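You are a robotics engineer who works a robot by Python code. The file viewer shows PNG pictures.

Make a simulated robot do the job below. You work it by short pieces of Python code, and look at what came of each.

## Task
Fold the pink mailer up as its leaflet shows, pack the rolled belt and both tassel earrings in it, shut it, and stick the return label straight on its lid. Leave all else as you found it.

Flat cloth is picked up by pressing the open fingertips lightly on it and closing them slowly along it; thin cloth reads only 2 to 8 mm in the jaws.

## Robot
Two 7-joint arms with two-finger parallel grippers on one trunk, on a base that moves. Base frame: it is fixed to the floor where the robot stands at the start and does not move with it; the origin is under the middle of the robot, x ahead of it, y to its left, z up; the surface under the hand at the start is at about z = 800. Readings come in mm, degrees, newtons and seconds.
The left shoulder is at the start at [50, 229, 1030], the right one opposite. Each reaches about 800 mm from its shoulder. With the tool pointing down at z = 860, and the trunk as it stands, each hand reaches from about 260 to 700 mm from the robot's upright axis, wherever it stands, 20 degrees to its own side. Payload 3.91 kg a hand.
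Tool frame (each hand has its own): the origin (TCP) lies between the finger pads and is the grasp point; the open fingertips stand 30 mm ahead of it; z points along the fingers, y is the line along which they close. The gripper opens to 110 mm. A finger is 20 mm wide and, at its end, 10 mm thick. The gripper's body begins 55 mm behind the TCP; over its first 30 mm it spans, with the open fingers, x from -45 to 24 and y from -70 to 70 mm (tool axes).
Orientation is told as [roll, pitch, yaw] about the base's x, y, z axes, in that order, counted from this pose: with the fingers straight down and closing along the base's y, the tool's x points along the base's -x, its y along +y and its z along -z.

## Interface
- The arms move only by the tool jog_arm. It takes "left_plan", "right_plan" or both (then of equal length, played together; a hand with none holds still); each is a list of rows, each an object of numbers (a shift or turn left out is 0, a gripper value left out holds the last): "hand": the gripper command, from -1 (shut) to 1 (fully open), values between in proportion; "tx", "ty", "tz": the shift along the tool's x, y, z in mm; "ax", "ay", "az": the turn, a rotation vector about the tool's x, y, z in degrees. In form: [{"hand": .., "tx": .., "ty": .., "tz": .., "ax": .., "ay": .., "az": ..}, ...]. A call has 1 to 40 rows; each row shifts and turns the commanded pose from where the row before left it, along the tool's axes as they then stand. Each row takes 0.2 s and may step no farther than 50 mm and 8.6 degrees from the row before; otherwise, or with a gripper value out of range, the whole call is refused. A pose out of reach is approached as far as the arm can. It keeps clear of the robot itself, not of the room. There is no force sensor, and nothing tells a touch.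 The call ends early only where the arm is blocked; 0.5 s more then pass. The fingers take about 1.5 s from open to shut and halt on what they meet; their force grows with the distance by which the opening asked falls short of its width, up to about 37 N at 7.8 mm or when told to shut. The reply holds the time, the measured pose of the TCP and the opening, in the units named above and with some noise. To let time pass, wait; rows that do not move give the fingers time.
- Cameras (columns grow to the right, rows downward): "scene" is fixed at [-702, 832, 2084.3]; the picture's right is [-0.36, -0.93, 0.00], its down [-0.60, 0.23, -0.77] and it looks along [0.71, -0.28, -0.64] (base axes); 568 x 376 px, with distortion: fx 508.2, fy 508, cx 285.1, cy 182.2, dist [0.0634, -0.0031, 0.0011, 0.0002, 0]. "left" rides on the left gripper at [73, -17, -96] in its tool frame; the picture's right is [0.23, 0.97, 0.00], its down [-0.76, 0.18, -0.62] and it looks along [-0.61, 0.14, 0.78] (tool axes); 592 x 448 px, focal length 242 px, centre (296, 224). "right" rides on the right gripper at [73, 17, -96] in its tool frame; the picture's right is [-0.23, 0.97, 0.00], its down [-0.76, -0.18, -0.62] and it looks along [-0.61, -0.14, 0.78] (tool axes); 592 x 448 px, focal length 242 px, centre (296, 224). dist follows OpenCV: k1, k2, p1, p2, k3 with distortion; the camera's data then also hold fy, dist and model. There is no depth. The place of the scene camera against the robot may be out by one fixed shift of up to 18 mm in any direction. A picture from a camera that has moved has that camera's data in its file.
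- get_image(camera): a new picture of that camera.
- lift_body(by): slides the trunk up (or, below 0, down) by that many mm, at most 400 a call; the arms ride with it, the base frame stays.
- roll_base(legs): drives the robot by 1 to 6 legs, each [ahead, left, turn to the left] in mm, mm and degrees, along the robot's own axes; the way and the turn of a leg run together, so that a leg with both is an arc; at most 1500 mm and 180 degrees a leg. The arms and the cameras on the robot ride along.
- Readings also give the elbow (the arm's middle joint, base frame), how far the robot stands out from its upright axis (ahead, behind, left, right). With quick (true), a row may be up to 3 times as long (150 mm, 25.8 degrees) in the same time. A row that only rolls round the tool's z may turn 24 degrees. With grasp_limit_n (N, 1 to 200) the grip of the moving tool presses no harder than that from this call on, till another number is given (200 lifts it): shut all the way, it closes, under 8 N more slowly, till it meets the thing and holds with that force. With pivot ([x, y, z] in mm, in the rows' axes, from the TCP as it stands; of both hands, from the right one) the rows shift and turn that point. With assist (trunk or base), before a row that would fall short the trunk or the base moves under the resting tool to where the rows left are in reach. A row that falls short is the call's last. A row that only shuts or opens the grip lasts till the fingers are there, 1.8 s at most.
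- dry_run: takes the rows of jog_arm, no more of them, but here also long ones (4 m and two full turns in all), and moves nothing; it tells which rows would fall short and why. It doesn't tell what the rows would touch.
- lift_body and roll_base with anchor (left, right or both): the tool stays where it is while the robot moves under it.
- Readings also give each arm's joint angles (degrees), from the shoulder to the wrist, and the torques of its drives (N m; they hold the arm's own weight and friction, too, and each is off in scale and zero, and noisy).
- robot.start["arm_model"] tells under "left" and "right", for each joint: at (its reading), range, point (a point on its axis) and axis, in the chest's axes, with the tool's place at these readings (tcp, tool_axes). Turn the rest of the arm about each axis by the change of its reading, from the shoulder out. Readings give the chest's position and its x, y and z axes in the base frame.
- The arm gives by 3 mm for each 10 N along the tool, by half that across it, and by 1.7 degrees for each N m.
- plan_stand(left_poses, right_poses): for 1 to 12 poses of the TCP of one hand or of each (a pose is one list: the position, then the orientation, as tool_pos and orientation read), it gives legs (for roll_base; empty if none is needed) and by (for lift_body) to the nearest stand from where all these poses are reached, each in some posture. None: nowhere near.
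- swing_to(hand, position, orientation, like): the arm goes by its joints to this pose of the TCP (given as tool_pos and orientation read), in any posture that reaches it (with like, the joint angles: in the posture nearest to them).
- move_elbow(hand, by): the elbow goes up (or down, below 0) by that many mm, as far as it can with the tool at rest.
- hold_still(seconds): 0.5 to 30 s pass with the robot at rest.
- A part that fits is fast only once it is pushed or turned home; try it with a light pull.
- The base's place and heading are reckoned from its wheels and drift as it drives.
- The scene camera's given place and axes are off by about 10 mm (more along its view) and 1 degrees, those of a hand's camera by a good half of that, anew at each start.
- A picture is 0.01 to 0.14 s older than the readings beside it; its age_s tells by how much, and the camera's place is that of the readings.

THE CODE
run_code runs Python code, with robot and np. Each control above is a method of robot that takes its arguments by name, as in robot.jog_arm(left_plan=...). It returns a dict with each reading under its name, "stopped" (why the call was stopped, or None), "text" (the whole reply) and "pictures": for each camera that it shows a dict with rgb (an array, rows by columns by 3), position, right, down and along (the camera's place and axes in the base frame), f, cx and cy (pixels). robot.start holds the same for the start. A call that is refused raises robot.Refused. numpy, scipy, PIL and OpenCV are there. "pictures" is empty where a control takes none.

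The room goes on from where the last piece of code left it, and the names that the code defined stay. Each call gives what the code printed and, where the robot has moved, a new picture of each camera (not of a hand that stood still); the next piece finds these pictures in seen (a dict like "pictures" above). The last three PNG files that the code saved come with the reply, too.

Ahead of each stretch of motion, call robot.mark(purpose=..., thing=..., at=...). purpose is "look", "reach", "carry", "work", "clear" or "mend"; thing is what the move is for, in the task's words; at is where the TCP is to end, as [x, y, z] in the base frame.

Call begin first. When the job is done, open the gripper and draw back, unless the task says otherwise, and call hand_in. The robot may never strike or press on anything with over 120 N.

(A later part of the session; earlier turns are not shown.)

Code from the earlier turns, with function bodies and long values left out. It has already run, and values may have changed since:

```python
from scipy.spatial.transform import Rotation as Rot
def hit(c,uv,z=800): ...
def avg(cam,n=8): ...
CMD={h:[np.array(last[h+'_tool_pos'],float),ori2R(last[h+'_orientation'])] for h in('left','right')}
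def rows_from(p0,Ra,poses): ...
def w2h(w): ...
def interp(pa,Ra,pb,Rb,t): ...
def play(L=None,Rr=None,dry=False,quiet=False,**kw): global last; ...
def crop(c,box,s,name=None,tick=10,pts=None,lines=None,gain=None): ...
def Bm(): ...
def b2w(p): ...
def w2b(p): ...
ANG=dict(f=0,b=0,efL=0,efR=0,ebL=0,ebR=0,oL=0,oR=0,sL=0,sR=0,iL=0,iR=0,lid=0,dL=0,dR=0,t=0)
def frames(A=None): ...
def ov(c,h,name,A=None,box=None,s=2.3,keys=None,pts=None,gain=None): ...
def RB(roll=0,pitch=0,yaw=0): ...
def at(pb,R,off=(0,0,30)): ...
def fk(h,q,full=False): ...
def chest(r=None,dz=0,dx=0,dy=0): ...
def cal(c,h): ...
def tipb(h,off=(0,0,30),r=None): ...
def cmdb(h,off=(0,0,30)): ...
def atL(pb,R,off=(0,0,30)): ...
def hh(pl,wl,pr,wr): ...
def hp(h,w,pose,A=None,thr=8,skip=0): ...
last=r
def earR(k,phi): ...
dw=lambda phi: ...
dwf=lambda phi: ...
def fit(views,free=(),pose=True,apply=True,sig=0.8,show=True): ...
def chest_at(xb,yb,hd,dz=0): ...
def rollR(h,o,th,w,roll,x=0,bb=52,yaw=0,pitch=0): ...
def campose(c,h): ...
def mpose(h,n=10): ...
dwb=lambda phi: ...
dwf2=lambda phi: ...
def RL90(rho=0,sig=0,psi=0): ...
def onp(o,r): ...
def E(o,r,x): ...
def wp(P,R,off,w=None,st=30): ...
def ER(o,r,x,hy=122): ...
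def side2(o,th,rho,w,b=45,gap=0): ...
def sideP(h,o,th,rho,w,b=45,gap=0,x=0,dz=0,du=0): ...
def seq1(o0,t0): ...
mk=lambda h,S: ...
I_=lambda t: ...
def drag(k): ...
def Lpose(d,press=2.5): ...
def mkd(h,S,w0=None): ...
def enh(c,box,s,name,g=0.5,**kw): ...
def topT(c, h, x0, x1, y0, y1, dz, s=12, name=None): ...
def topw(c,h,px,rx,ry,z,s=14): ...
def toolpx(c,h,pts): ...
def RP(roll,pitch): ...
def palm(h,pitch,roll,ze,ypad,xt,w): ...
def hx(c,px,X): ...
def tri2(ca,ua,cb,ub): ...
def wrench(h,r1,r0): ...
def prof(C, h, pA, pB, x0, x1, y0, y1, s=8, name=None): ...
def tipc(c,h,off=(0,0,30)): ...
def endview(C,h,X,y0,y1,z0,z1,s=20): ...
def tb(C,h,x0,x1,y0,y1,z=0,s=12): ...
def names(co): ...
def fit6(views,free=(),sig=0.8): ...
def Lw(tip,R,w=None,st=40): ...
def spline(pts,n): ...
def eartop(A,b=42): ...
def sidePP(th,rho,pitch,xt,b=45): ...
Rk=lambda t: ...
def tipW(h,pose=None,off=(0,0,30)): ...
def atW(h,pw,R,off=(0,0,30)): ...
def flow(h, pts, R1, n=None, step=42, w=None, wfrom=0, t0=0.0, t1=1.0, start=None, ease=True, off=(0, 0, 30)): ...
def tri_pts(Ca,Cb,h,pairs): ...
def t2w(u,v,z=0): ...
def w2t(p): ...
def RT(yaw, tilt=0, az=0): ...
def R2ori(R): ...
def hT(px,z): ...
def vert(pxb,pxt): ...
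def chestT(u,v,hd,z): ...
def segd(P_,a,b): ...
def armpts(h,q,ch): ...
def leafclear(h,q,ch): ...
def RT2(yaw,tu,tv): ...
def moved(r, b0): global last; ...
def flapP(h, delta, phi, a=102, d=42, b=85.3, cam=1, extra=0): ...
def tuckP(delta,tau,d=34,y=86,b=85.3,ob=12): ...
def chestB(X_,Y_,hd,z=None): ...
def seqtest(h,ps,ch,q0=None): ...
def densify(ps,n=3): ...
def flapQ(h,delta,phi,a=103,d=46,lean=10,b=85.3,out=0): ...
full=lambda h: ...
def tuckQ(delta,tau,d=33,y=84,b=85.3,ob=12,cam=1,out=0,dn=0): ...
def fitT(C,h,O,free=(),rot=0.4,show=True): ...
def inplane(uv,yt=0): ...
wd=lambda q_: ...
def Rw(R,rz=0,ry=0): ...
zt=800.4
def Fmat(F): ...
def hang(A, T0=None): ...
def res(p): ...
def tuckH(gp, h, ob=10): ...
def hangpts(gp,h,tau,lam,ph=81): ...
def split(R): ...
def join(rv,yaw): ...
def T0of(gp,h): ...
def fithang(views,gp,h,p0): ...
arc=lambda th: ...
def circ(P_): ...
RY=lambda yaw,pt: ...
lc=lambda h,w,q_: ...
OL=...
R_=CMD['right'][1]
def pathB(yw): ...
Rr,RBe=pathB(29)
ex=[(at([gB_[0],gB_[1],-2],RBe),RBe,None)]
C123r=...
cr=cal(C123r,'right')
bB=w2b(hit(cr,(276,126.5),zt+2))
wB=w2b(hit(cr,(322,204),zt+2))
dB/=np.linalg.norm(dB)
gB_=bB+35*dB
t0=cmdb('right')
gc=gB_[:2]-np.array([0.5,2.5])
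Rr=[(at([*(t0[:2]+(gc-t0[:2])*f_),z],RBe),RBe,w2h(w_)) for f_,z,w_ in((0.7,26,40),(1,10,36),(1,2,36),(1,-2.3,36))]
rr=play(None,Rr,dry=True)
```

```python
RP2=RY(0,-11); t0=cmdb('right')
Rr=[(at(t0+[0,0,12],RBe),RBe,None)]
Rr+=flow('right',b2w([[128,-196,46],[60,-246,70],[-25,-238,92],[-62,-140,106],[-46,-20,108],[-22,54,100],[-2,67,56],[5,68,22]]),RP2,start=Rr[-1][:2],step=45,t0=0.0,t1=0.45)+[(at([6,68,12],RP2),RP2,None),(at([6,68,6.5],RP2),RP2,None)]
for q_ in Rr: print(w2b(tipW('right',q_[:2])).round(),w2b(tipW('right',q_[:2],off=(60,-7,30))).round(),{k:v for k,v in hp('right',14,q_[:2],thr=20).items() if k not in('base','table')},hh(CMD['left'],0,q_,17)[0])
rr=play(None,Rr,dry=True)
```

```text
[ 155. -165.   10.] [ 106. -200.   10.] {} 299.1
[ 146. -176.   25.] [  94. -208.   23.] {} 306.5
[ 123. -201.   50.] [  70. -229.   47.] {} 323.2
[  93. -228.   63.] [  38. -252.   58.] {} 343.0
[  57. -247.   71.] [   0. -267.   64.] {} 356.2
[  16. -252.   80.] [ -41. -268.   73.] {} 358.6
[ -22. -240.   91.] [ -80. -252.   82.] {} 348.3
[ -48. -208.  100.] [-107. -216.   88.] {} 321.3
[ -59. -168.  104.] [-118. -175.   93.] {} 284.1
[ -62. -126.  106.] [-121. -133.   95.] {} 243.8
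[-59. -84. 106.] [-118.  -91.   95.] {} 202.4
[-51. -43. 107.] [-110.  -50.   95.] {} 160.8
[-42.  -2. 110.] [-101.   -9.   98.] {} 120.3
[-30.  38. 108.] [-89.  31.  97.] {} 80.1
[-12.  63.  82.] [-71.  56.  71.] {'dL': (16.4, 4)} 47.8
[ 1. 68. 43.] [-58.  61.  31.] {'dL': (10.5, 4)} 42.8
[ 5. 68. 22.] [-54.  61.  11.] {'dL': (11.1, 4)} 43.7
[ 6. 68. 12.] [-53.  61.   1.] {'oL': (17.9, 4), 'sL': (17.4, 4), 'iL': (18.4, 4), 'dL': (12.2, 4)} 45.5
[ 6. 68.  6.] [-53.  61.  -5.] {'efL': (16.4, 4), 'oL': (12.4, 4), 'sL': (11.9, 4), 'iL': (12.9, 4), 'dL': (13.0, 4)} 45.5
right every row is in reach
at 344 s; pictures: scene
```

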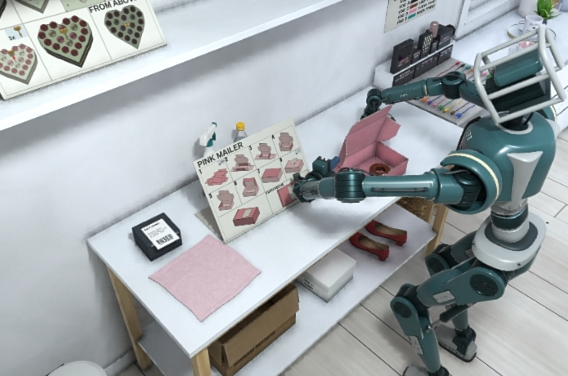

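```python
RP2=RY(2,-12)
Rr=[(at(t0+[0,0,12],RBe),RBe,None)]
Rr+=flow('right',b2w([[128,-196,46],[60,-246,70],[-25,-238,92],[-62,-140,106],[-46,-25,112],[-20,44,114],[-6,64,88],[2,67,52],[5,67,24]]),RP2,start=Rr[-1][:2],step=43,t0=0.0,t1=0.45)+[(at([6,67,13],RP2),RP2,None),(at([6,67,7.5],RP2),RP2,None)]
for q_ in Rr[-8:]: print(w2b(tipW('right',q_[:2])).round(),w2b(tipW('right',q_[:2],off=(60,-7,30))).round(),{k:v for k,v in hp('right',14,q_[:2],thr=20).items() if k not in('base','table')})
ok=min(min([v[0] for k,v in hp('right',14,q_[:2],thr=60).items() if k not in('base','table')]+[60]) for q_ in Rr); print(ok)
if ok>9:
    robot.mark(purpose='carry',thing='second tassel earring',at=[float(v) for v in Rr[-1][0]])
    r=play(None,Rr[:2],quiet=True); print(r['right_gripper_width'])
    if r['right_gripper_width']>8:
        r=play(None,Rr[2:]); print(tipb('right'))
        C125r=avg('right',4); C125l=avg('left',4); ov(C125r,'right','a.png',box=(0,0,592,330),s=2.0)
```

```text
[-50. -39. 110.] [-108.  -48.   97.] {}
[-38.   1. 117.] [-96.  -8. 105.] {}
[-22.  40. 116.] [-80.  31. 103.] {}
[-6. 64. 87.] [-64.  55.  74.] {'dL': (12.5, 4)}
[ 3. 67. 45.] [-56.  58.  33.] {'dL': (11.5, 4)}
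[ 5. 67. 24.] [-53.  58.  12.] {'dL': (13.5, 4)}
[ 6. 67. 13.] [-52.  58.   1.] {'oL': (18.2, 4), 'sL': (17.7, 4), 'iL': (18.7, 4), 'dL': (14.4, 4)}
[ 6. 67.  8.] [-52.  58.  -5.] {'efL': (16.7, 4), 'oL': (12.7, 4), 'sL': (12.2, 4), 'iL': (13.2, 4), 'dL': (15.3, 4)}
11.5
13.9
left pos [534.6 147.1 961.5] ori [89.5, -5.5, -144.7] w 0.0 | err [-2.5 -0.7 -0.1] [0.1 0.7 0.2] q [94, 45, -137, 76, -144, -68, 141]
right pos [565.1  20.7 840.3] ori [0.0, -12.1, 23.7] w 13.7 | err [-4.4  2.9  0.1] [ 0.  -0.1  0.5] q [88, 2, -111, 79, -101, 68, -91]
t 349.1 stopped None chest [178.3, -262.7, 1151.0]
[ 2.95566863 71.34014904  7.58091241]
at 349 s; pictures: scene, right, a.png
```

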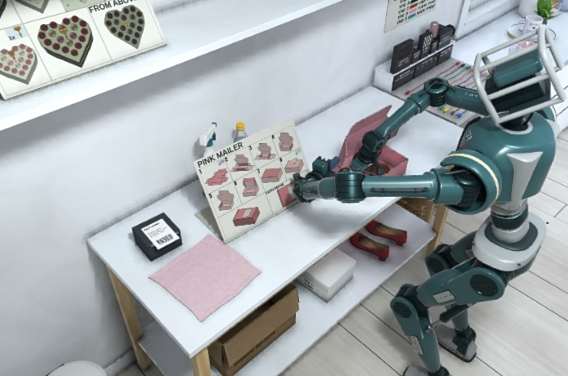

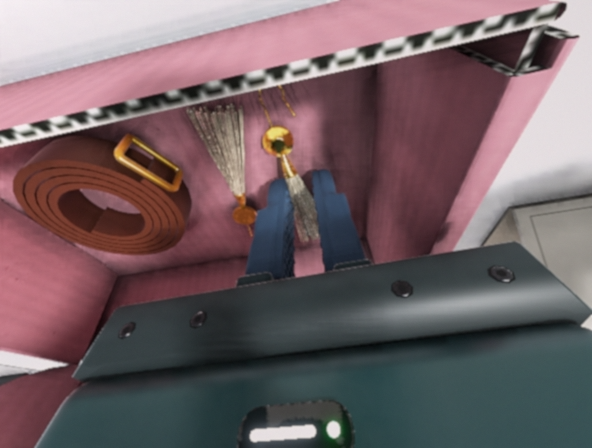

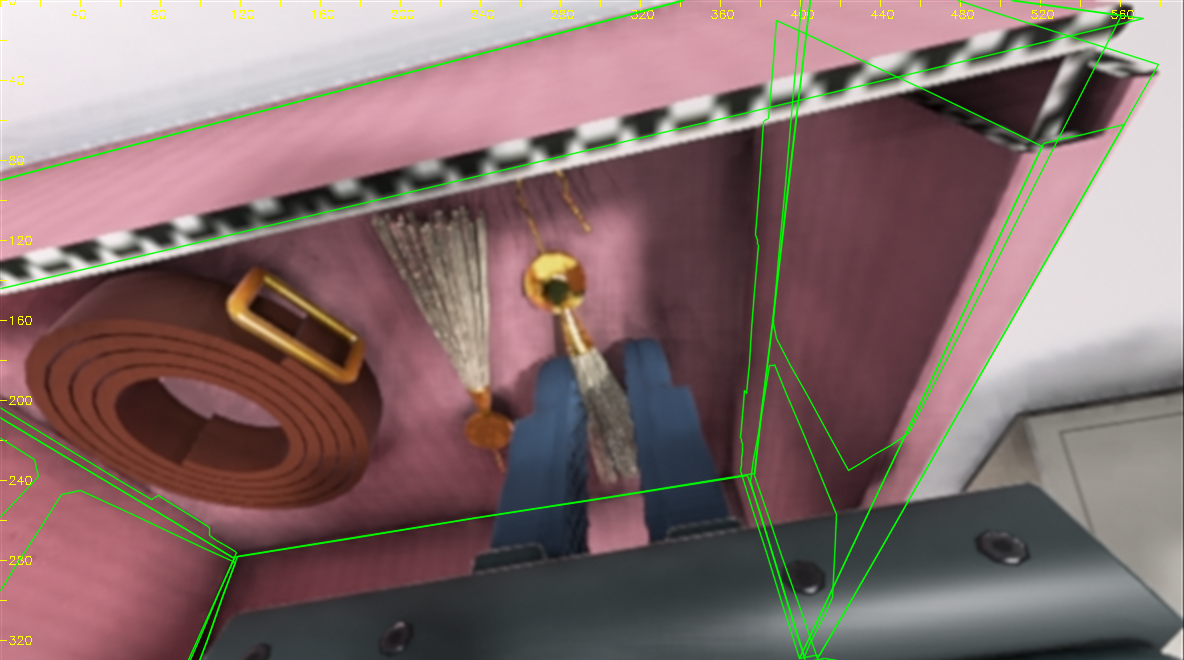

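```python
DH={'left':np.zeros(3),'right':np.zeros(3)}
def flapR(delta,phi,a=103,d=46,lean=10,b=85.3,out=0):
    O,u,v,n=frames({'b':b,'lid':delta+90-b,'dR':phi})['dR']; c,s=np.cos(np.radians(lean)),np.sin(np.radians(lean))
    z=-u*c-v*s; x_=(v*c-u*s); R=Bm()@np.c_[x_,np.cross(z,x_),z]
    return at(O+a*u+d*v-1*n-out*z+DH['right'],R),R
def handL(h,yaw): return Bm()@Rot.from_euler('z',yaw,degrees=True).as_matrix()@Bm().T@tuckH([0,0,0],h,ob=0)[1]
def pushL(delta,phi,h=85,yaw=14,a=98,d=44,gap=0):
    O,u,v,n=frames({'lid':delta+4.7,'dL':phi})['dL']; R=handL(h,yaw)
    return atL(O+a*u+d*v-(2.5+gap)*n+DH['left'],R,off=(-9,0,29.5)),R
def pressR(delta,a=35,y=-20,gap=0,R=None):
    O,u,v,n=frames({'lid':delta+4.7})['lid']; R=RB(0,0,-10) if R is None else R
    return at(O+y*u+a*v-(2.5+gap)*n+DH['right'],R,off=(9,0,29.5)),R
DL0=ANG['lid']-4.7; print(DL0,R2ori(Bm().T@CMD['left'][1]).round(1),R2ori(Bm().T@handL(85,14)).round(1))
seqR=[CMD['right'],(at([-40,-20,120],RY(10,-12)),RY(10,-12)),flapR(DL0,52,out=45),flapR(DL0,52),flapR(DL0,77),flapR(DL0,102),flapR(33,102),flapR(52,102),flapR(52,92,out=29)]
o=seqtest('right',densify(seqR,4),chest())
for q_,a_ in zip(seqR,o[::4]): print(w2b(tipW('right',q_)).round(),R2ori(Bm().T@q_[1]).round(),a_[0].round().astype(int),round(a_[1],1))
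for dl,ph in((DL0,52),(DL0,77),(DL0,102),(33,102),(52,102)):
    A_={'lid':dl+4.7,'dL':ph,'dR':ph}; print(dl,ph,hp('right',3,flapR(dl,ph),A=A_,thr=14),hp('left',0,pushL(dl,ph),A=A_,thr=14),w2b(tipW('left',pushL(dl,ph))).round(),lc('left',0,pushL(dl,ph)))
o_,C_=chest(); pp,RR,pts,axs=fk('right',last['right_joint angles'],True); sh=w2b(C_@pts[1]+o_); print(sh.round(),[wd(q_) for q_ in seqR])
```

```text
14.441840090081694 [  90.    -5.  -166.2] [  90.   -5. -166.]
[ 6. 67.  8.] [ -0. -12.   2.] [  84    3 -105   79 -106   73  -92] 0.0
[-40. -20. 120.] [  0. -12.  10.] [  97   23 -100  110  -98   80  -93] 0.0
[   4. -143.  204.] [ -9. -21.  41.] [ 108   50  -99  123  -99   79 -135] 0.0
[  21. -138.  162.] [ -9. -21.  41.] [ 103   48 -102  121 -105   75 -135] 0.0
[  12. -120.  160.] [ -4. -24.  14.] [ 101   42 -100  121 -108   80 -103] 0.0
[  12. -100.  160.] [  3. -24. -13.] [ 102   35 -101  117 -107   85  -75] 0.0
[ -13. -100.  133.] [  9. -42. -16.] [ 103   30 -114  131 -132   89  -51] 0.0
[ -28. -100.   99.] [ 19. -60. -24.] [ 106    7 -139  133 -148   99  -17] 0.0
[ -54. -108.  112.] [  3. -62.  -4.] [ 111    2 -141  139 -145  100  -18] 0.0
14.441840090081694 52 {'dR': (1.5, 0)} {'dL': (0.1, 2)} [ 34. 140. 157.] (53.0, 7)
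14.441840090081694 77 {'t': (13.2, 4), 'dR': (1.5, 2)} {'dL': (0.5, 2)} [ 25. 123. 155.] (59.0, 7)
14.441840090081694 102 {'t': (1.1, 4), 'dR': (1.5, 0)} {'dL': (0.6, 0)} [ 23. 104. 155.] (59.2, 7)
33 102 {'t': (1.1, 4), 'dR': (1.5, 2)} {'dL': (0.6, 0)} [  0. 104. 129.] (67.0, 7)
52 102 {'t': (1.1, 4), 'dR': (1.5, 2)} {'oL': (12.9, 2), 'sL': (12.4, 2), 'iL': (13.5, 2), 'dL': (-0.1, 0)} [-14. 104.  97.] (63.2, 7)
[-381. -272.  348.] [np.float64(495.0), np.float64(383.0), np.float64(325.0), np.float64(337.0), np.float64(335.0), np.float64(352.0), np.float64(287.0), np.float64(280.0), np.float64(249.0)]
at 349 s; pictures: none, as the robot has not moved
```

```python
FR=dict(lean=14,d=47,a=103)
print(hp('right',3,flapR(DL0,102,**FR),A={'dR':102},thr=14))
R_=CMD['right'][1]; t0=cmdb('right'); pre=flapR(DL0,52,out=44,**FR)
Rr=[(CMD['right'][0],R_,w2h(27)),(at(t0+[-3,-1,20],R_),R_,None),(at(t0+[-10,-4,56],R_),R_,None)]
Rr+=flow('right',[b2w([-22,36,100]),b2w([-38,-40,150]),b2w([-28,-112,196]),tipW('right',pre)],pre[1],start=Rr[-1][:2],step=42,t0=0.0,t1=0.85)
Rr=[(q_[0],q_[1],w2h(40) if i>=6 else q_[2]) for i,q_ in enumerate(Rr)]
cl_=[]
for i,q_ in enumerate(Rr):
    d_={k:v for k,v in hp('right',28 if i<6 else 40,q_[:2],thr=24).items() if k not in('base','table')}; cl_+=[v[0] for v in d_.values()]; print(w2b(tipW('right',q_[:2])).round(),d_)
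rr=play(None,Rr,dry=True)
if min(cl_)>9 and 'every row' in rr[0]['text']:
    robot.mark(purpose='reach',thing='right dust flap',at=[float(v) for v in flapR(DL0,52,**FR)[0]])
    r=play(None,Rr); print(tipb('right'))
    C126r=avg('right',6); C126l=avg('left',6); ov(C126r,'right','a.png',box=(0,0,592,330),s=2.0); ov(C126l,'left','b.png',box=(0,0,592,330),s=2.0)
```

```text
{'t': (7.6, 4), 'dR': (1.5, 2)}
[ 6. 67.  8.] {'efL': (16.7, 4), 'ebL': (21.6, 1), 'oL': (12.7, 4), 'sL': (12.2, 4), 'iL': (13.2, 4), 'dL': (15.3, 4)}
[ 3. 66. 28.] {'efL': (23.0, 1), 'ebL': (22.6, 1), 'sL': (17.4, 1), 'iL': (17.2, 1), 'dL': (14.9, 4)}
[-4. 63. 64.] {'iL': (23.9, 0), 'dL': (15.8, 4)}
[-12.  53.  79.] {}
[-25.  29. 106.] {}
[-33.  -3. 128.] {}
[-38. -36. 148.] {}
[-40. -68. 170.] {}
[ -34. -101.  191.] {}
[ -12. -131.  200.] {}
[   2. -145.  201.] {}
right every row is in reach
left pos [534.6 147.  961.5] ori [89.5, -5.5, -144.7] w 0.0 | err [-2.5 -0.8 -0.1] [0.1 0.7 0.2] q [94, 45, -137, 76, -144, -69, 141]
right pos [ 637.6 -186.2 1032.9] ori [-9.4, -25.3, 62.7] w 39.6 | err [0.1 1.8 1.4] [0.3 0.2 0.4] q [116, 51, -109, 127, -101, 70, -132]
t 352.0 stopped None chest [178.8, -261.9, 1156.0]
[   2.19612963 -143.33835109  202.75612925]
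at 352 s; pictures: scene, right, a.png, b.png
```

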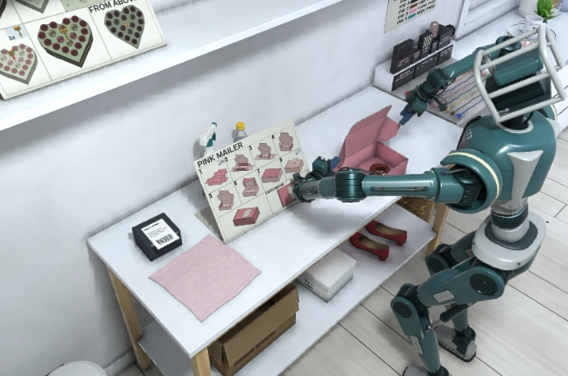

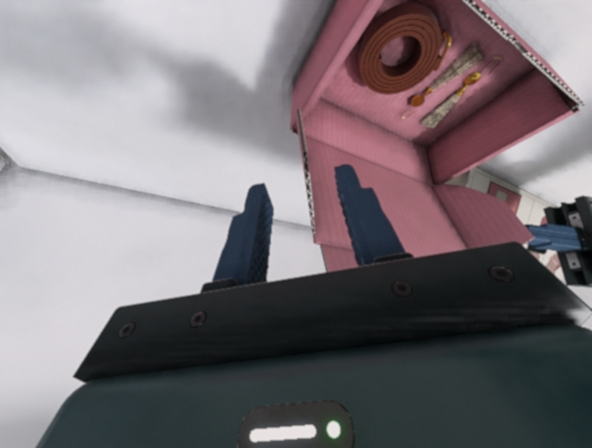

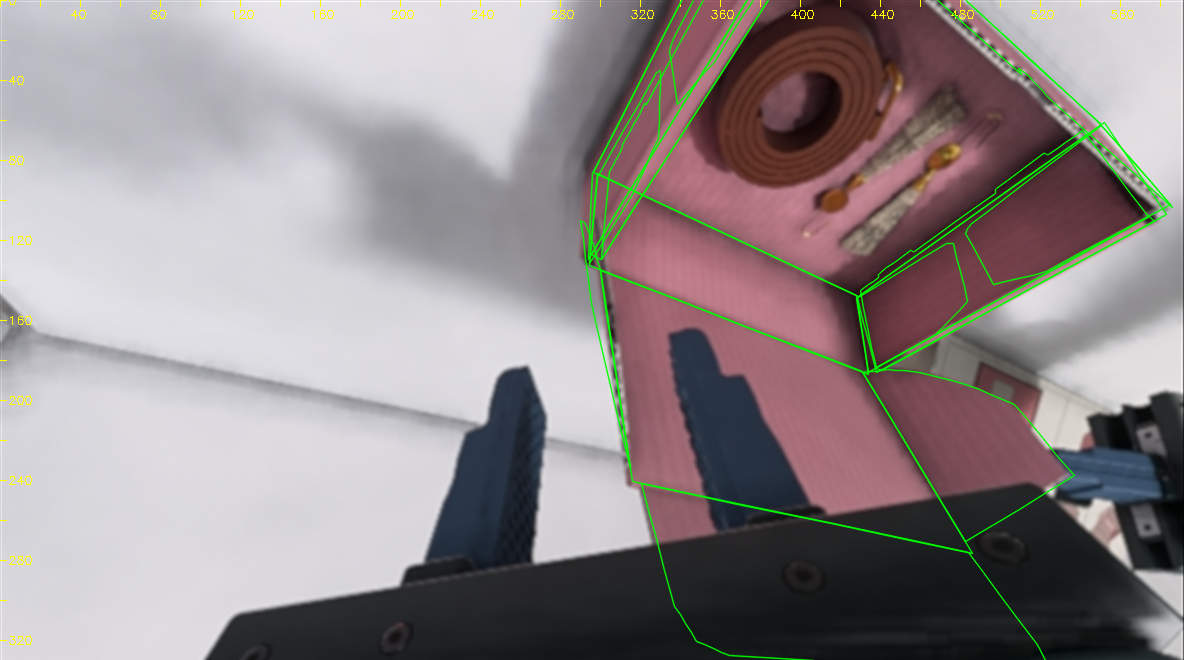

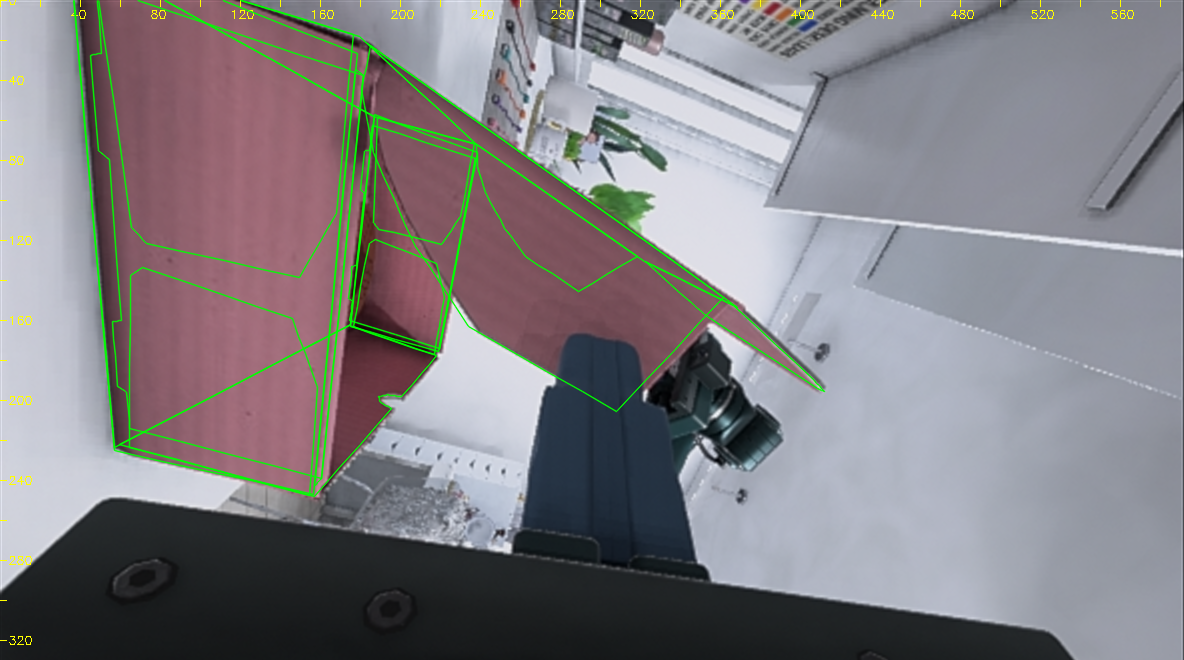

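```python
crop(C126r,(275,70,345,260),5.5,'a.png',gain=1.6)
OR={('dR',65,63.5,-1):(299.5,110),('dR',140.5,0,-1):(313.5,233),('lid',-109,147.5,-1):(314.5,243),('f',115.7,72,-1):(583,105),('base',110,75.4,0):(426,147),
    ('line',('f',115.7,72,-1),('f',-115.7,72,-1)):[(465,0),(520,48)],('dL',119,63.5,-1):(535,238),('line',('b',115.7,0,0),('b',-115.7,0,0)):[(330,101),(400,135)],
    ('line',('b',115.7,71.7,0),('b',-115.7,71.7,0)):[(320,140),(420,179)],('line',('oL',-70,74,-2),('oL',70,74,-2)):[(450,179.5),(570,115)],('line',('oR',-70,0,-2),('oR',70,0,-2)):[(336,0),(294,86)]}
p_=fit([(C126r,'right',OR)],free=('f','lid','dR','dL'),apply=False)
p2=fit([(C126r,'right',OR),(C126l,'left',OL)],free=('f','lid','t','dR','dL'),apply=False,show=False)
```

```text
pose [-0.5  0.8 -0.2] +- [1.5 1.4 0.2] {'f': '88.9+-0.7', 'lid': '17.8+-0.6', 'dR': '59.2+-0.8', 'dL': '55.2+-2.7'} cam [[0.0, -0.0, 1.1]]
res [ 0.  -0.   0.9 -0.1 -0.9 -0.9  1.6 -0.1 -1.   0.1 -0.4 -0.5 -1.3  0.1  0.4  0.1  0.  -0.6 -1.1  1.3  1.7  1.6  1.3  2.4  0.8 -0.   0.  -0.   0.  -0.   0.1
  0.1]
pose [-1.4 -1.  -0.2] +- [1.3 1.4 0.2] {'f': '88.6+-0.6', 'lid': '18.7+-0.3', 't': '7.2+-3.1', 'dR': '59.8+-0.7', 'dL': '52.3+-1.1'} cam [[-1.2, -0.8, 0.4], [1.2, 0.8, -2.2]]
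at 352 s; pictures: a.png
```

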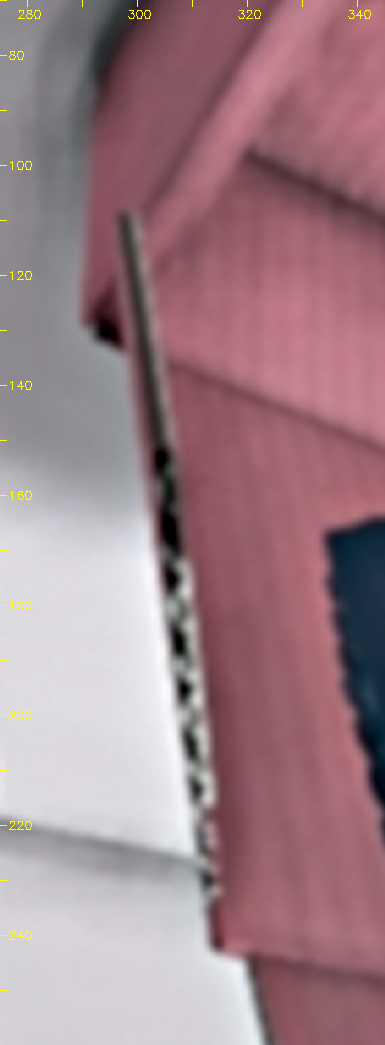

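```python
ANG.update(lid=18.3,dR=59.5,dL=53); DL0=13.6
DH={'left':np.array([-1.5,-1.8,2.2]),'right':np.array([0,-0.8,-1.0])}
e_=flapR(DL0,59.5,out=26,**FR)
Rr=[tuple(interp(*CMD['right'],*e_,0.55))+(w2h(36),),e_+(w2h(30),),flapR(DL0,59.5,out=10,**FR)+(w2h(24),),flapR(DL0,59.5,**FR)+(w2h(18),)]; Rr.append(Rr[-1][:2]+(-1,))
pl_=pushL(DL0,53,gap=3)
L=[tuple(interp(*CMD['left'],*pl_,f_))+(None,) for f_ in(0.3,0.65,0.9,1.0,1.0)]
for q_,l_,w_ in zip(Rr,L,(36,30,24,18)): print(hp('right',w_,q_[:2],thr=20),hp('left',0,l_[:2],thr=20))
robot.mark(purpose='reach',thing='dust flaps',at=[float(v) for v in Rr[-1][0]])
r=play(L,Rr[:4]+[Rr[3][:2]+(None,)],quiet=True)
r=play(None,Rr[4:],grasp_limit_n=16); print(tipb('left'),cmdb('left'),tipb('right'),cmdb('right'))
C127l=avg('left',4); C127r=avg('right',4)
ov(C127l,'left','a.png',box=(0,0,592,330),s=2.0); ov(C127r,'right','b.png',box=(0,0,592,330),s=2.0);
```

```text
{'dR': (19.8, 0)} {'dL': (10.6, 2)}
{'dR': (15.0, 0)} {'dL': (5.1, 2)}
{'dR': (11.4, 0)} {'dL': (1.5, 2)}
{'dR': (8.4, 0)} {'dL': (0.4, 2)}
left pos [556.5 125.4 961.2] ori [89.5, -5.5, -144.7] w 0.0 | err [-1.3 -0.  -1. ] [0.1 0.7 0.1] q [93, 41, -135, 76, -142, -66, 140]
right pos [ 645.8 -168.5  991.1] ori [-7.7, -25.6, 54.8] w 2.1 | err [-3.   2.8 -0.3] [-0.  -0.1  0.5] q [110, 47, -111, 124, -109, 68, -121]
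t 354.9 stopped None chest [178.8, -261.8, 1156.0]
[ 33.42356852 140.22040025 159.3538187 ] [ 34.61395703 139.75622025 160.64210829] [  16.44412982 -130.75035299  160.90338303] [  18.18757369 -134.51593222  161.16777817]
at 355 s; pictures: scene, right, left, a.png, b.png
```

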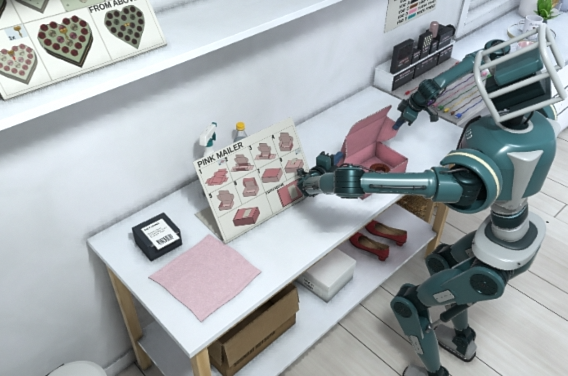

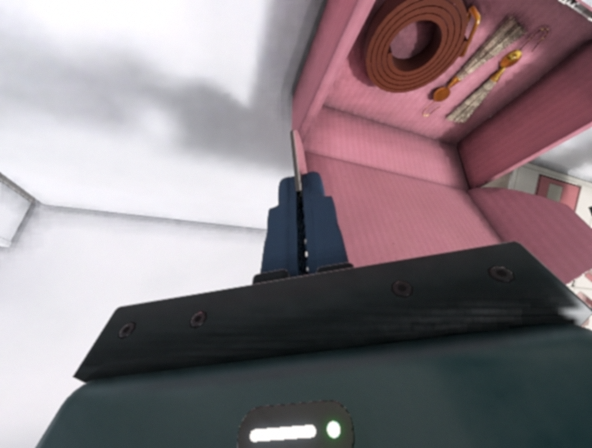

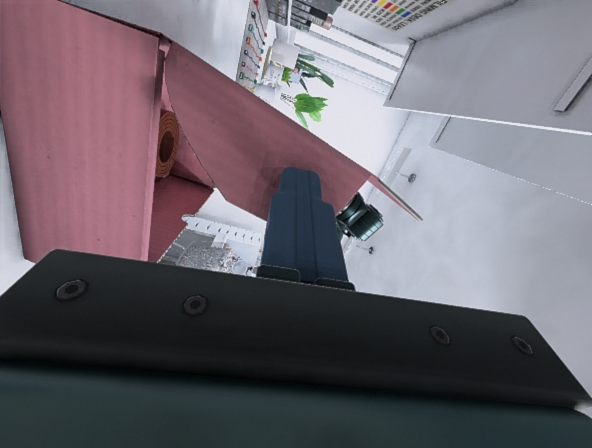

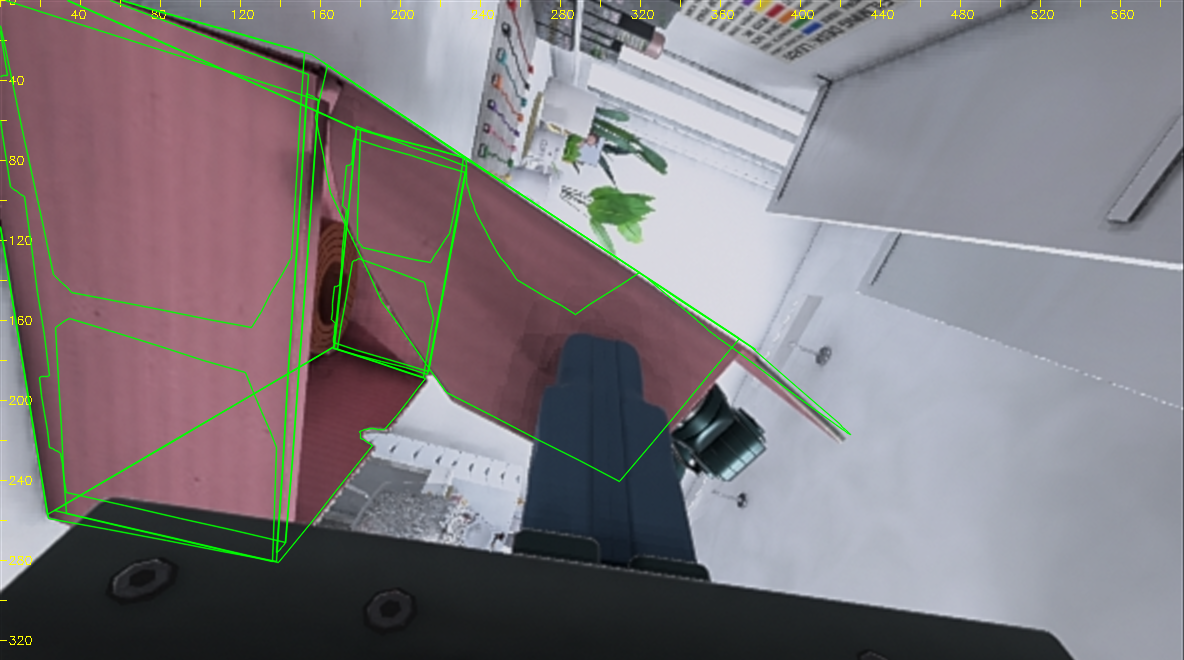

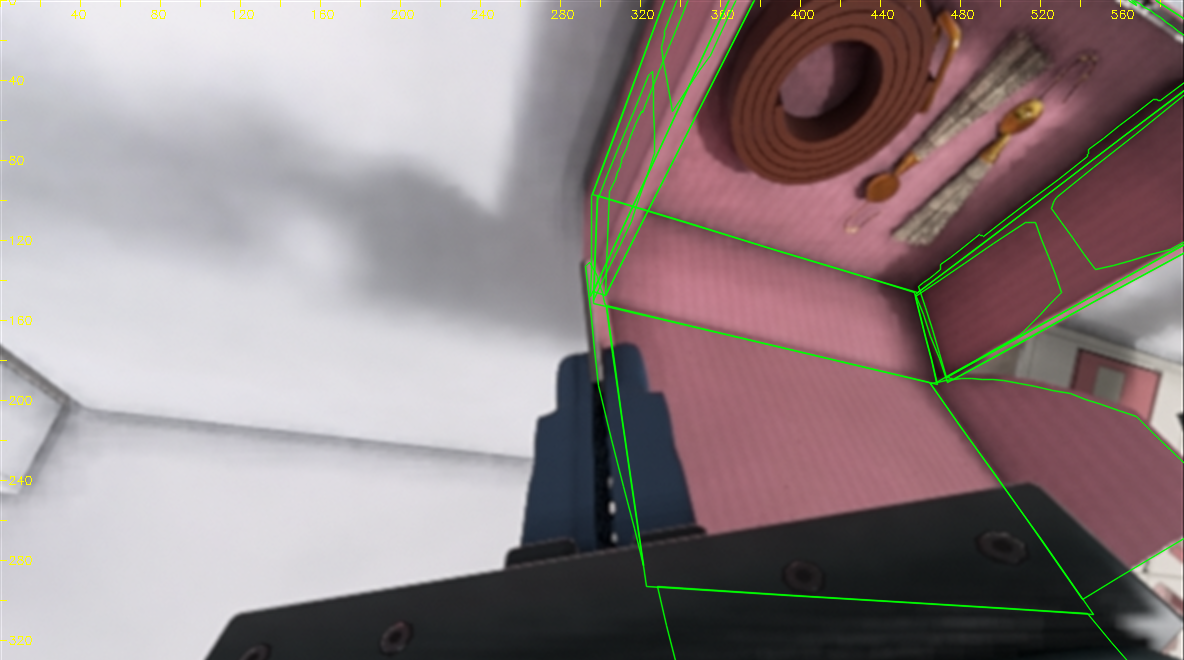

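```python
offR=campose(C127r,'right')[0]-CMD['right'][0]; F0=flapR(DL0,59.5,**FR); P0r=(CMD['right'][0]+offR,CMD['right'][1]); print((Bm().T@offR).round(1))
def carryR(dl,ph):
    p1,R1=flapR(dl,ph,**FR); M=R1@F0[1].T; return (p1+M@(P0r[0]-F0[0])-offR,M@P0r[1])
fs=np.array([0.1,0.28,0.46,0.64,0.82,0.94,1.0])
Rr=[carryR(DL0,59.5+f_*42.5)+(None,) for f_ in fs]; L=[pushL(DL0,53+f_*51)+(None,) for f_ in fs]
ds=[18,25,32,39,45,50,52]
Rt=[carryR(d_,102)+(None,) for d_ in ds]; Lt=[pushL(d_,104,h=85-10*(d_-DL0)/38)+(None,) for d_ in ds]
r=robot.dry_run(left_plan=rows_from(*CMD['left'],L+Lt),right_plan=rows_from(*CMD['right'],Rr+Rt)); print(r['text'])
if 'every row' in r['text']:
    robot.mark(purpose='work',thing='dust flaps',at=[float(v) for v in Rr[-1][0]])
    r=play(L,Rr); print(tipb('left'),cmdb('left'),tipb('right'),cmdb('right')); ANG.update(dL=104,dR=102)
    C128l=avg('left',4); C128r=avg('right',4)
    ov(C128l,'left','a.png',box=(0,0,592,330),s=2.0); ov(C128r,'right','b.png',box=(0,0,592,330),s=2.0)
```

```text
[-1.9  0.9 -0.7]
every row is in reach
left pos [560.1  85.5 958.8] ori [89.5, -5.5, -144.6] w 0.0 | err [-1.4  0.6 -0.7] [0.1 0.7 0.2] q [93, 41, -134, 83, -140, -59, 136]
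right pos [ 627.8 -134.1  989.1] ori [3.3, -27.2, 8.2] w 2.0 | err [-1.2  2.1 -0.9] [0.1 0.1 0.2] q [107, 33, -107, 118, -109, 81, -71]
t 356.7 stopped None chest [177.3, -262.0, 1154.0]
[ 22.4072298  101.73006154 156.9538187 ] [ 23.46766682 100.66503983 157.9455369 ] [ 12.90149199 -97.32732654 159.07616278] [ 13.2900879  -99.85652528 159.98295166]
at 357 s; pictures: scene, right, left, a.png, b.png
```

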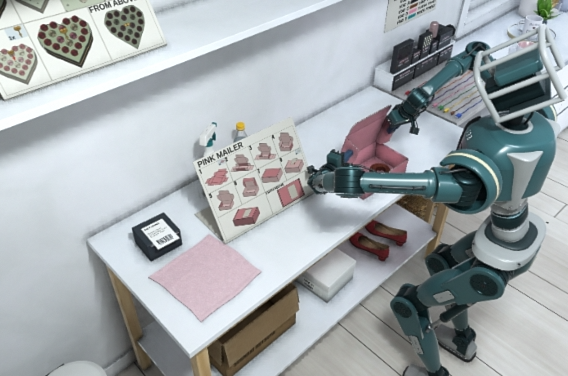

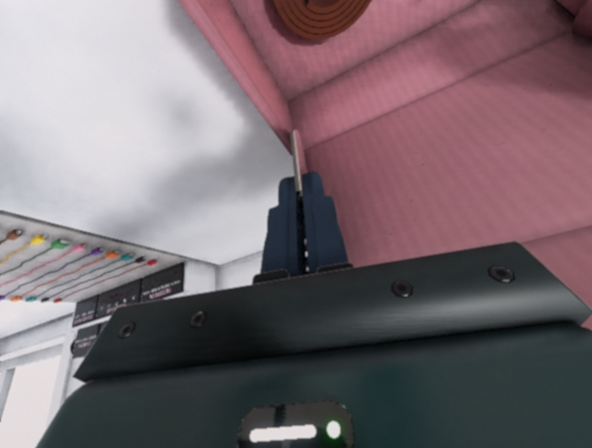

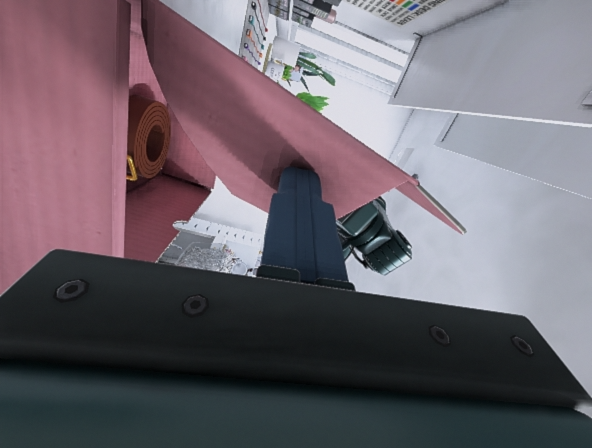

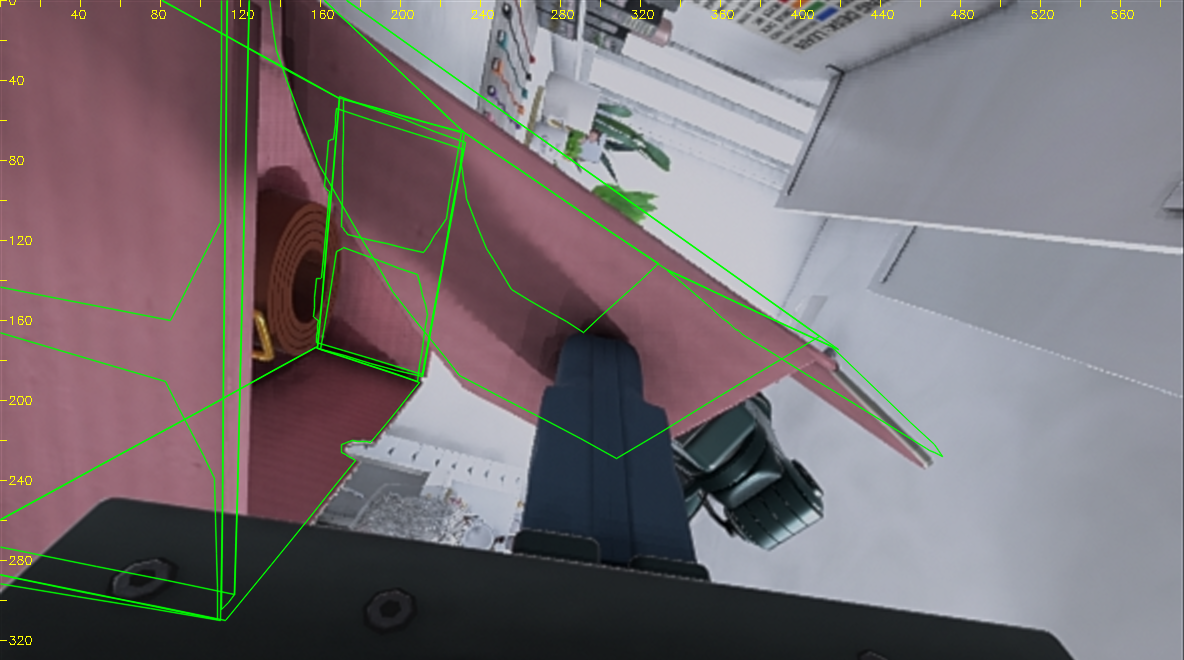

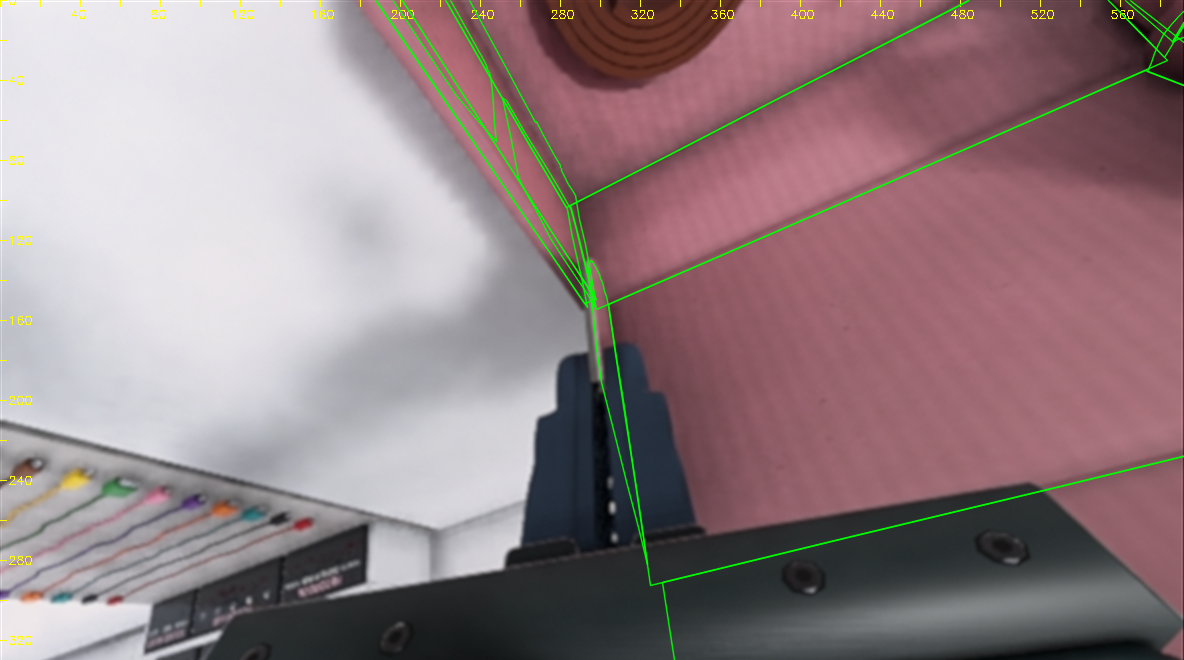

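```python
OL2={('dL',140.5,0,-2):(408,178),('lid',109,147.5,-2):(418,183),('t',99,62,-1):(465,233),('dL',65,63.5,-2):(232,193),('line',('dL',65,63.5,-2),('dL',119,63.5,-2)):[(267,212)],('line',('dL',140.5,0,-2),('dL',119,63.5,-2)):[(338,219)],
    ('line',('lid',109,0,-2),('lid',109,147.5,-2)):[(160,0),(300,100)],('f',-115.7,72,-1):(211,191),('line',('f',115.7,72,-1),('f',-115.7,72,-1)):[(157,261)]}
p_=fitT(C128l,'left',OL2,free=('lid','t','dL'),rot=0.6)
if p_[-1]>96:
    robot.mark(purpose='work',thing='lid',at=[float(v) for v in Rt[-1][0]])
    r=play(Lt,Rt); print(tipb('left'),cmdb('left'),tipb('right'),cmdb('right')); ANG.update(lid=56.7)
    C129l=avg('left',6); C129r=avg('right',4)
    ov(C129l,'left','a.png',box=(0,0,592,330),s=2.0); ov(C129r,'right','b.png',box=(0,0,592,330),s=2.0)
```

```text
shift [-7.7 -2.   2.3] +- [0.9 1.1 1.1] rot [ 0.13 -0.34  1.07] {'lid': '18.0+-0.4', 't': '7.6+-1.0', 'dL': '106.2+-1.1'}
[-1.1  1.6 -0.2 -2.8  0.6  0.8  0.4  1.4 -0.1 -2.3  0.1  1.6 -0.4  0.1 -0.5 -0.4 -0.1  0.1  0.2 -0.6  1.8 -0.   0.1  0.2]
left pos [523.1  71.6 898.7] ori [89.5, -15.5, -144.3] w 0.0 | err [-2.1  0.8 -0.4] [0.2 0.6 0.4] q [86, 42, -136, 84, -138, -60, 136]
right pos [ 577.8 -154.   913.4] ori [21.4, -63.9, -5.6] w 2.0 | err [-1.3  1.6  0.3] [-0.2 -0.1  0. ] q [96, 12, -134, 131, -157, 108, -25]
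t 358.7 stopped None chest [176.7, -262.2, 1154.2]
[-17.00662954 102.17297371  96.86213485] [-15.55496284 100.59809666  97.5292413 ] [-27.31419253 -97.94698479  97.72617183] [-26.73325373 -99.85652528  97.34806464]
at 359 s; pictures: scene, right, left, a.png, b.png
```

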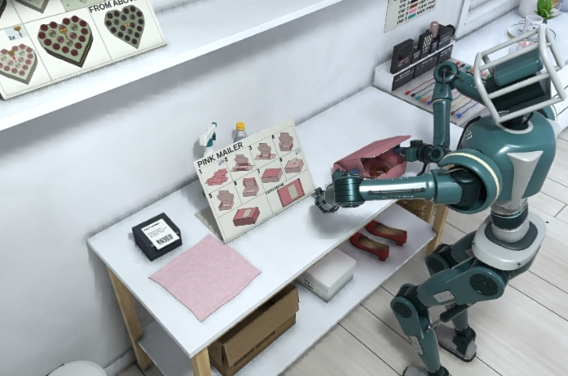

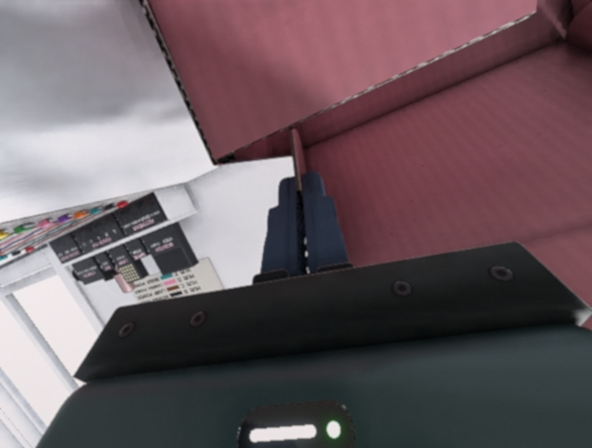

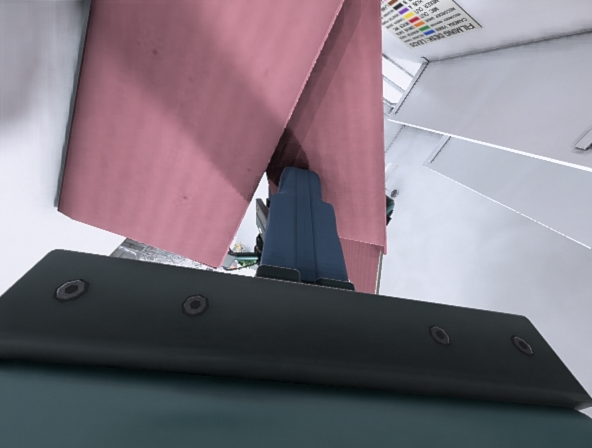

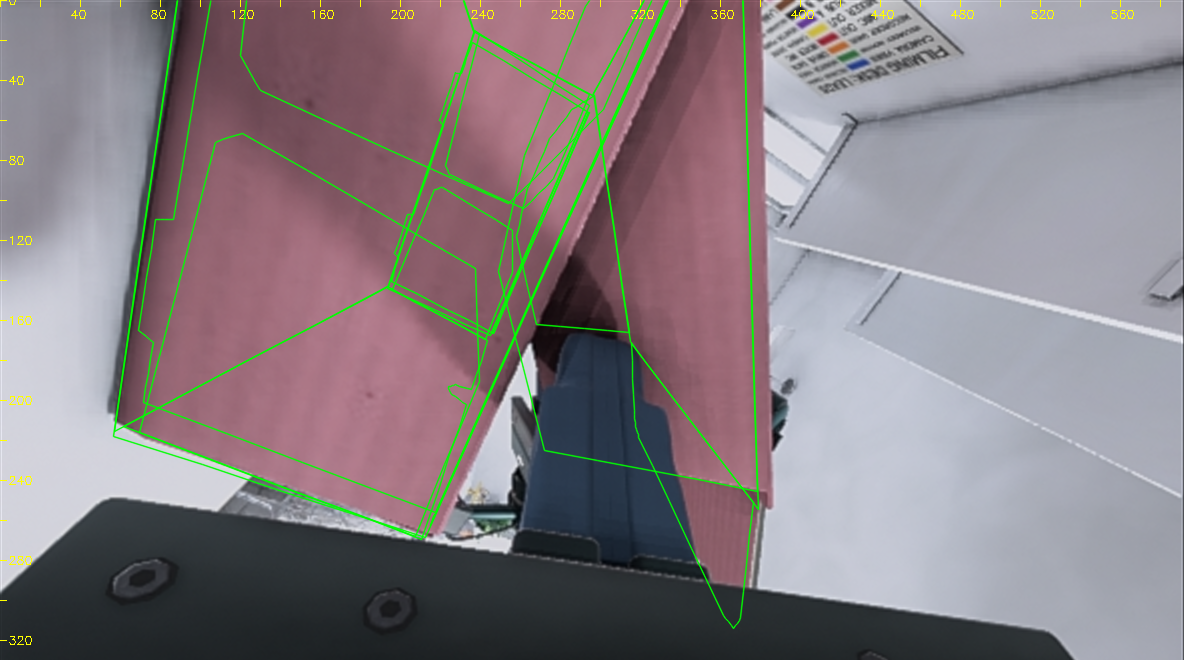

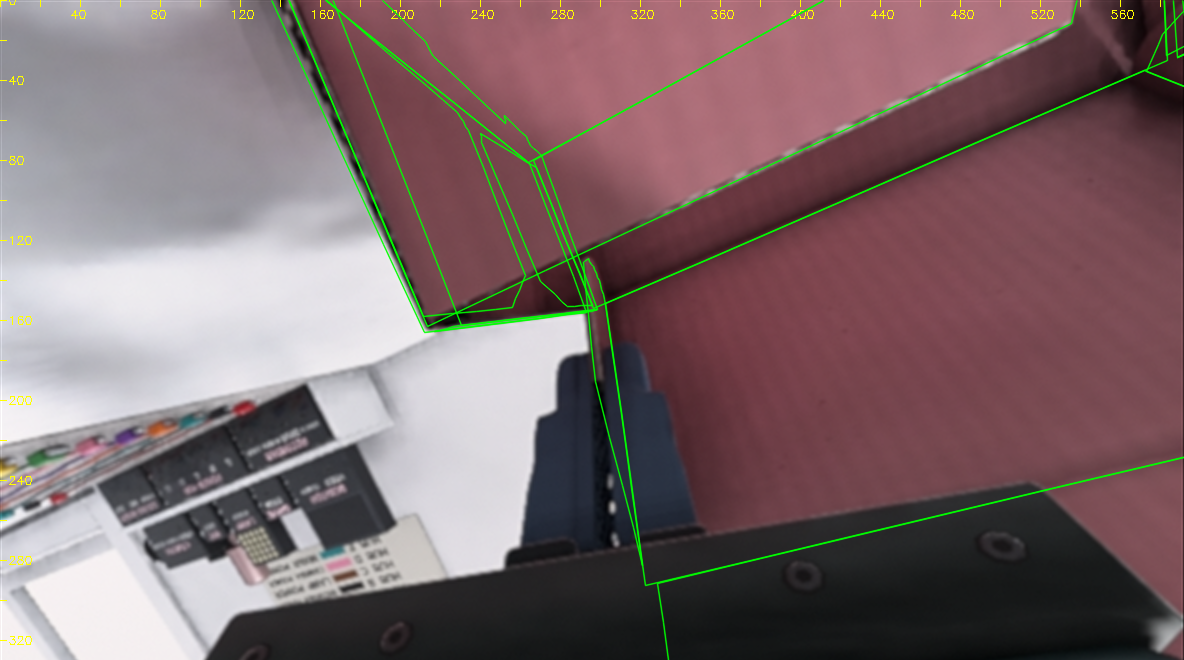

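```python
ANG.update(t=7.5,dL=90); DH['left']=np.array([-1.0,-1.0,3.0]); TQ=dict(d=37,y=89.5,ob=10,cam=-1)
pre=tuckQ(52,7.5,out=42,**TQ); t0=cmdb('left')
L=[(CMD['left'][0]+Bm()@np.array([-1,14,1.]),CMD['left'][1],None)]
L+=flow('left',[b2w([-26,134,112]),b2w([-48,139,152]),tipW('left',pre)],pre[1],start=L[-1][:2],n=5,ease=False)
L=[(q_[0],q_[1],w2h(32) if i>=3 else None) for i,q_ in enumerate(L)]
for i,q_ in enumerate(L): print(w2b(tipW('left',q_[:2])).round(),hp('left',0 if i<3 else 32,q_[:2],thr=22),lc('left',32,q_))
rr=play(L+[tuckQ(52,7.5,**TQ)+(None,)],None,dry=True)
if 'every row' in rr[0]['text']:
    robot.mark(purpose='reach',thing='tuck flap',at=[float(v) for v in tuckQ(52,7.5,**TQ)[0]])
    r=play(L,None); print(tipb('left'),cmdb('left'))
    C130l=avg('left',6); C130r=avg('right',4)
    ov(C130l,'left','a.png',box=(0,0,592,330),s=2.0); crop(C130l,(265,90,345,210),8,'b.png',gain=1.5); crop(C130l,(55,0,215,60),7,'c.png',gain=1.5)
```

```text
[-17. 115.  99.] {'oL': (13.3, 2), 'sL': (13.1, 2), 'iL': (14.8, 2), 'dL': (2.2, 2)} (66.4, 7)
[-24. 131. 109.] {'dL': (19.3, 2)} (69.7, 7)
[-34. 140. 125.] {} (77.8, 7)
[-44. 140. 144.] {} (87.5, 7)
[-53. 136. 163.] {} (94.9, 7)
[-61. 130. 181.] {} (100.6, 7)
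left every row is in reach
left pos [479.   85.9 979.6] ori [95.5, -30.8, -169.9] w 32.1 | err [-4.  -0.4 -0.5] [0.2 0.8 0.3] q [98, 40, -143, 80, -149, -85, 165]
right pos [ 577.3 -153.9  912.8] ori [22.3, -63.9, -6.3] w 2.0 | err [-1.8  1.7 -0.3] [ 0.2 -0.2  0.1] q [96, 12, -134, 131, -157, 109, -25]
t 360.3 stopped None chest [176.6, -262.4, 1154.1]
[-64.70254231 130.92037359 180.48423924] [-61.04528165 129.86192563 181.20792614]
at 360 s; pictures: scene, left, a.png, b.png, c.png
```

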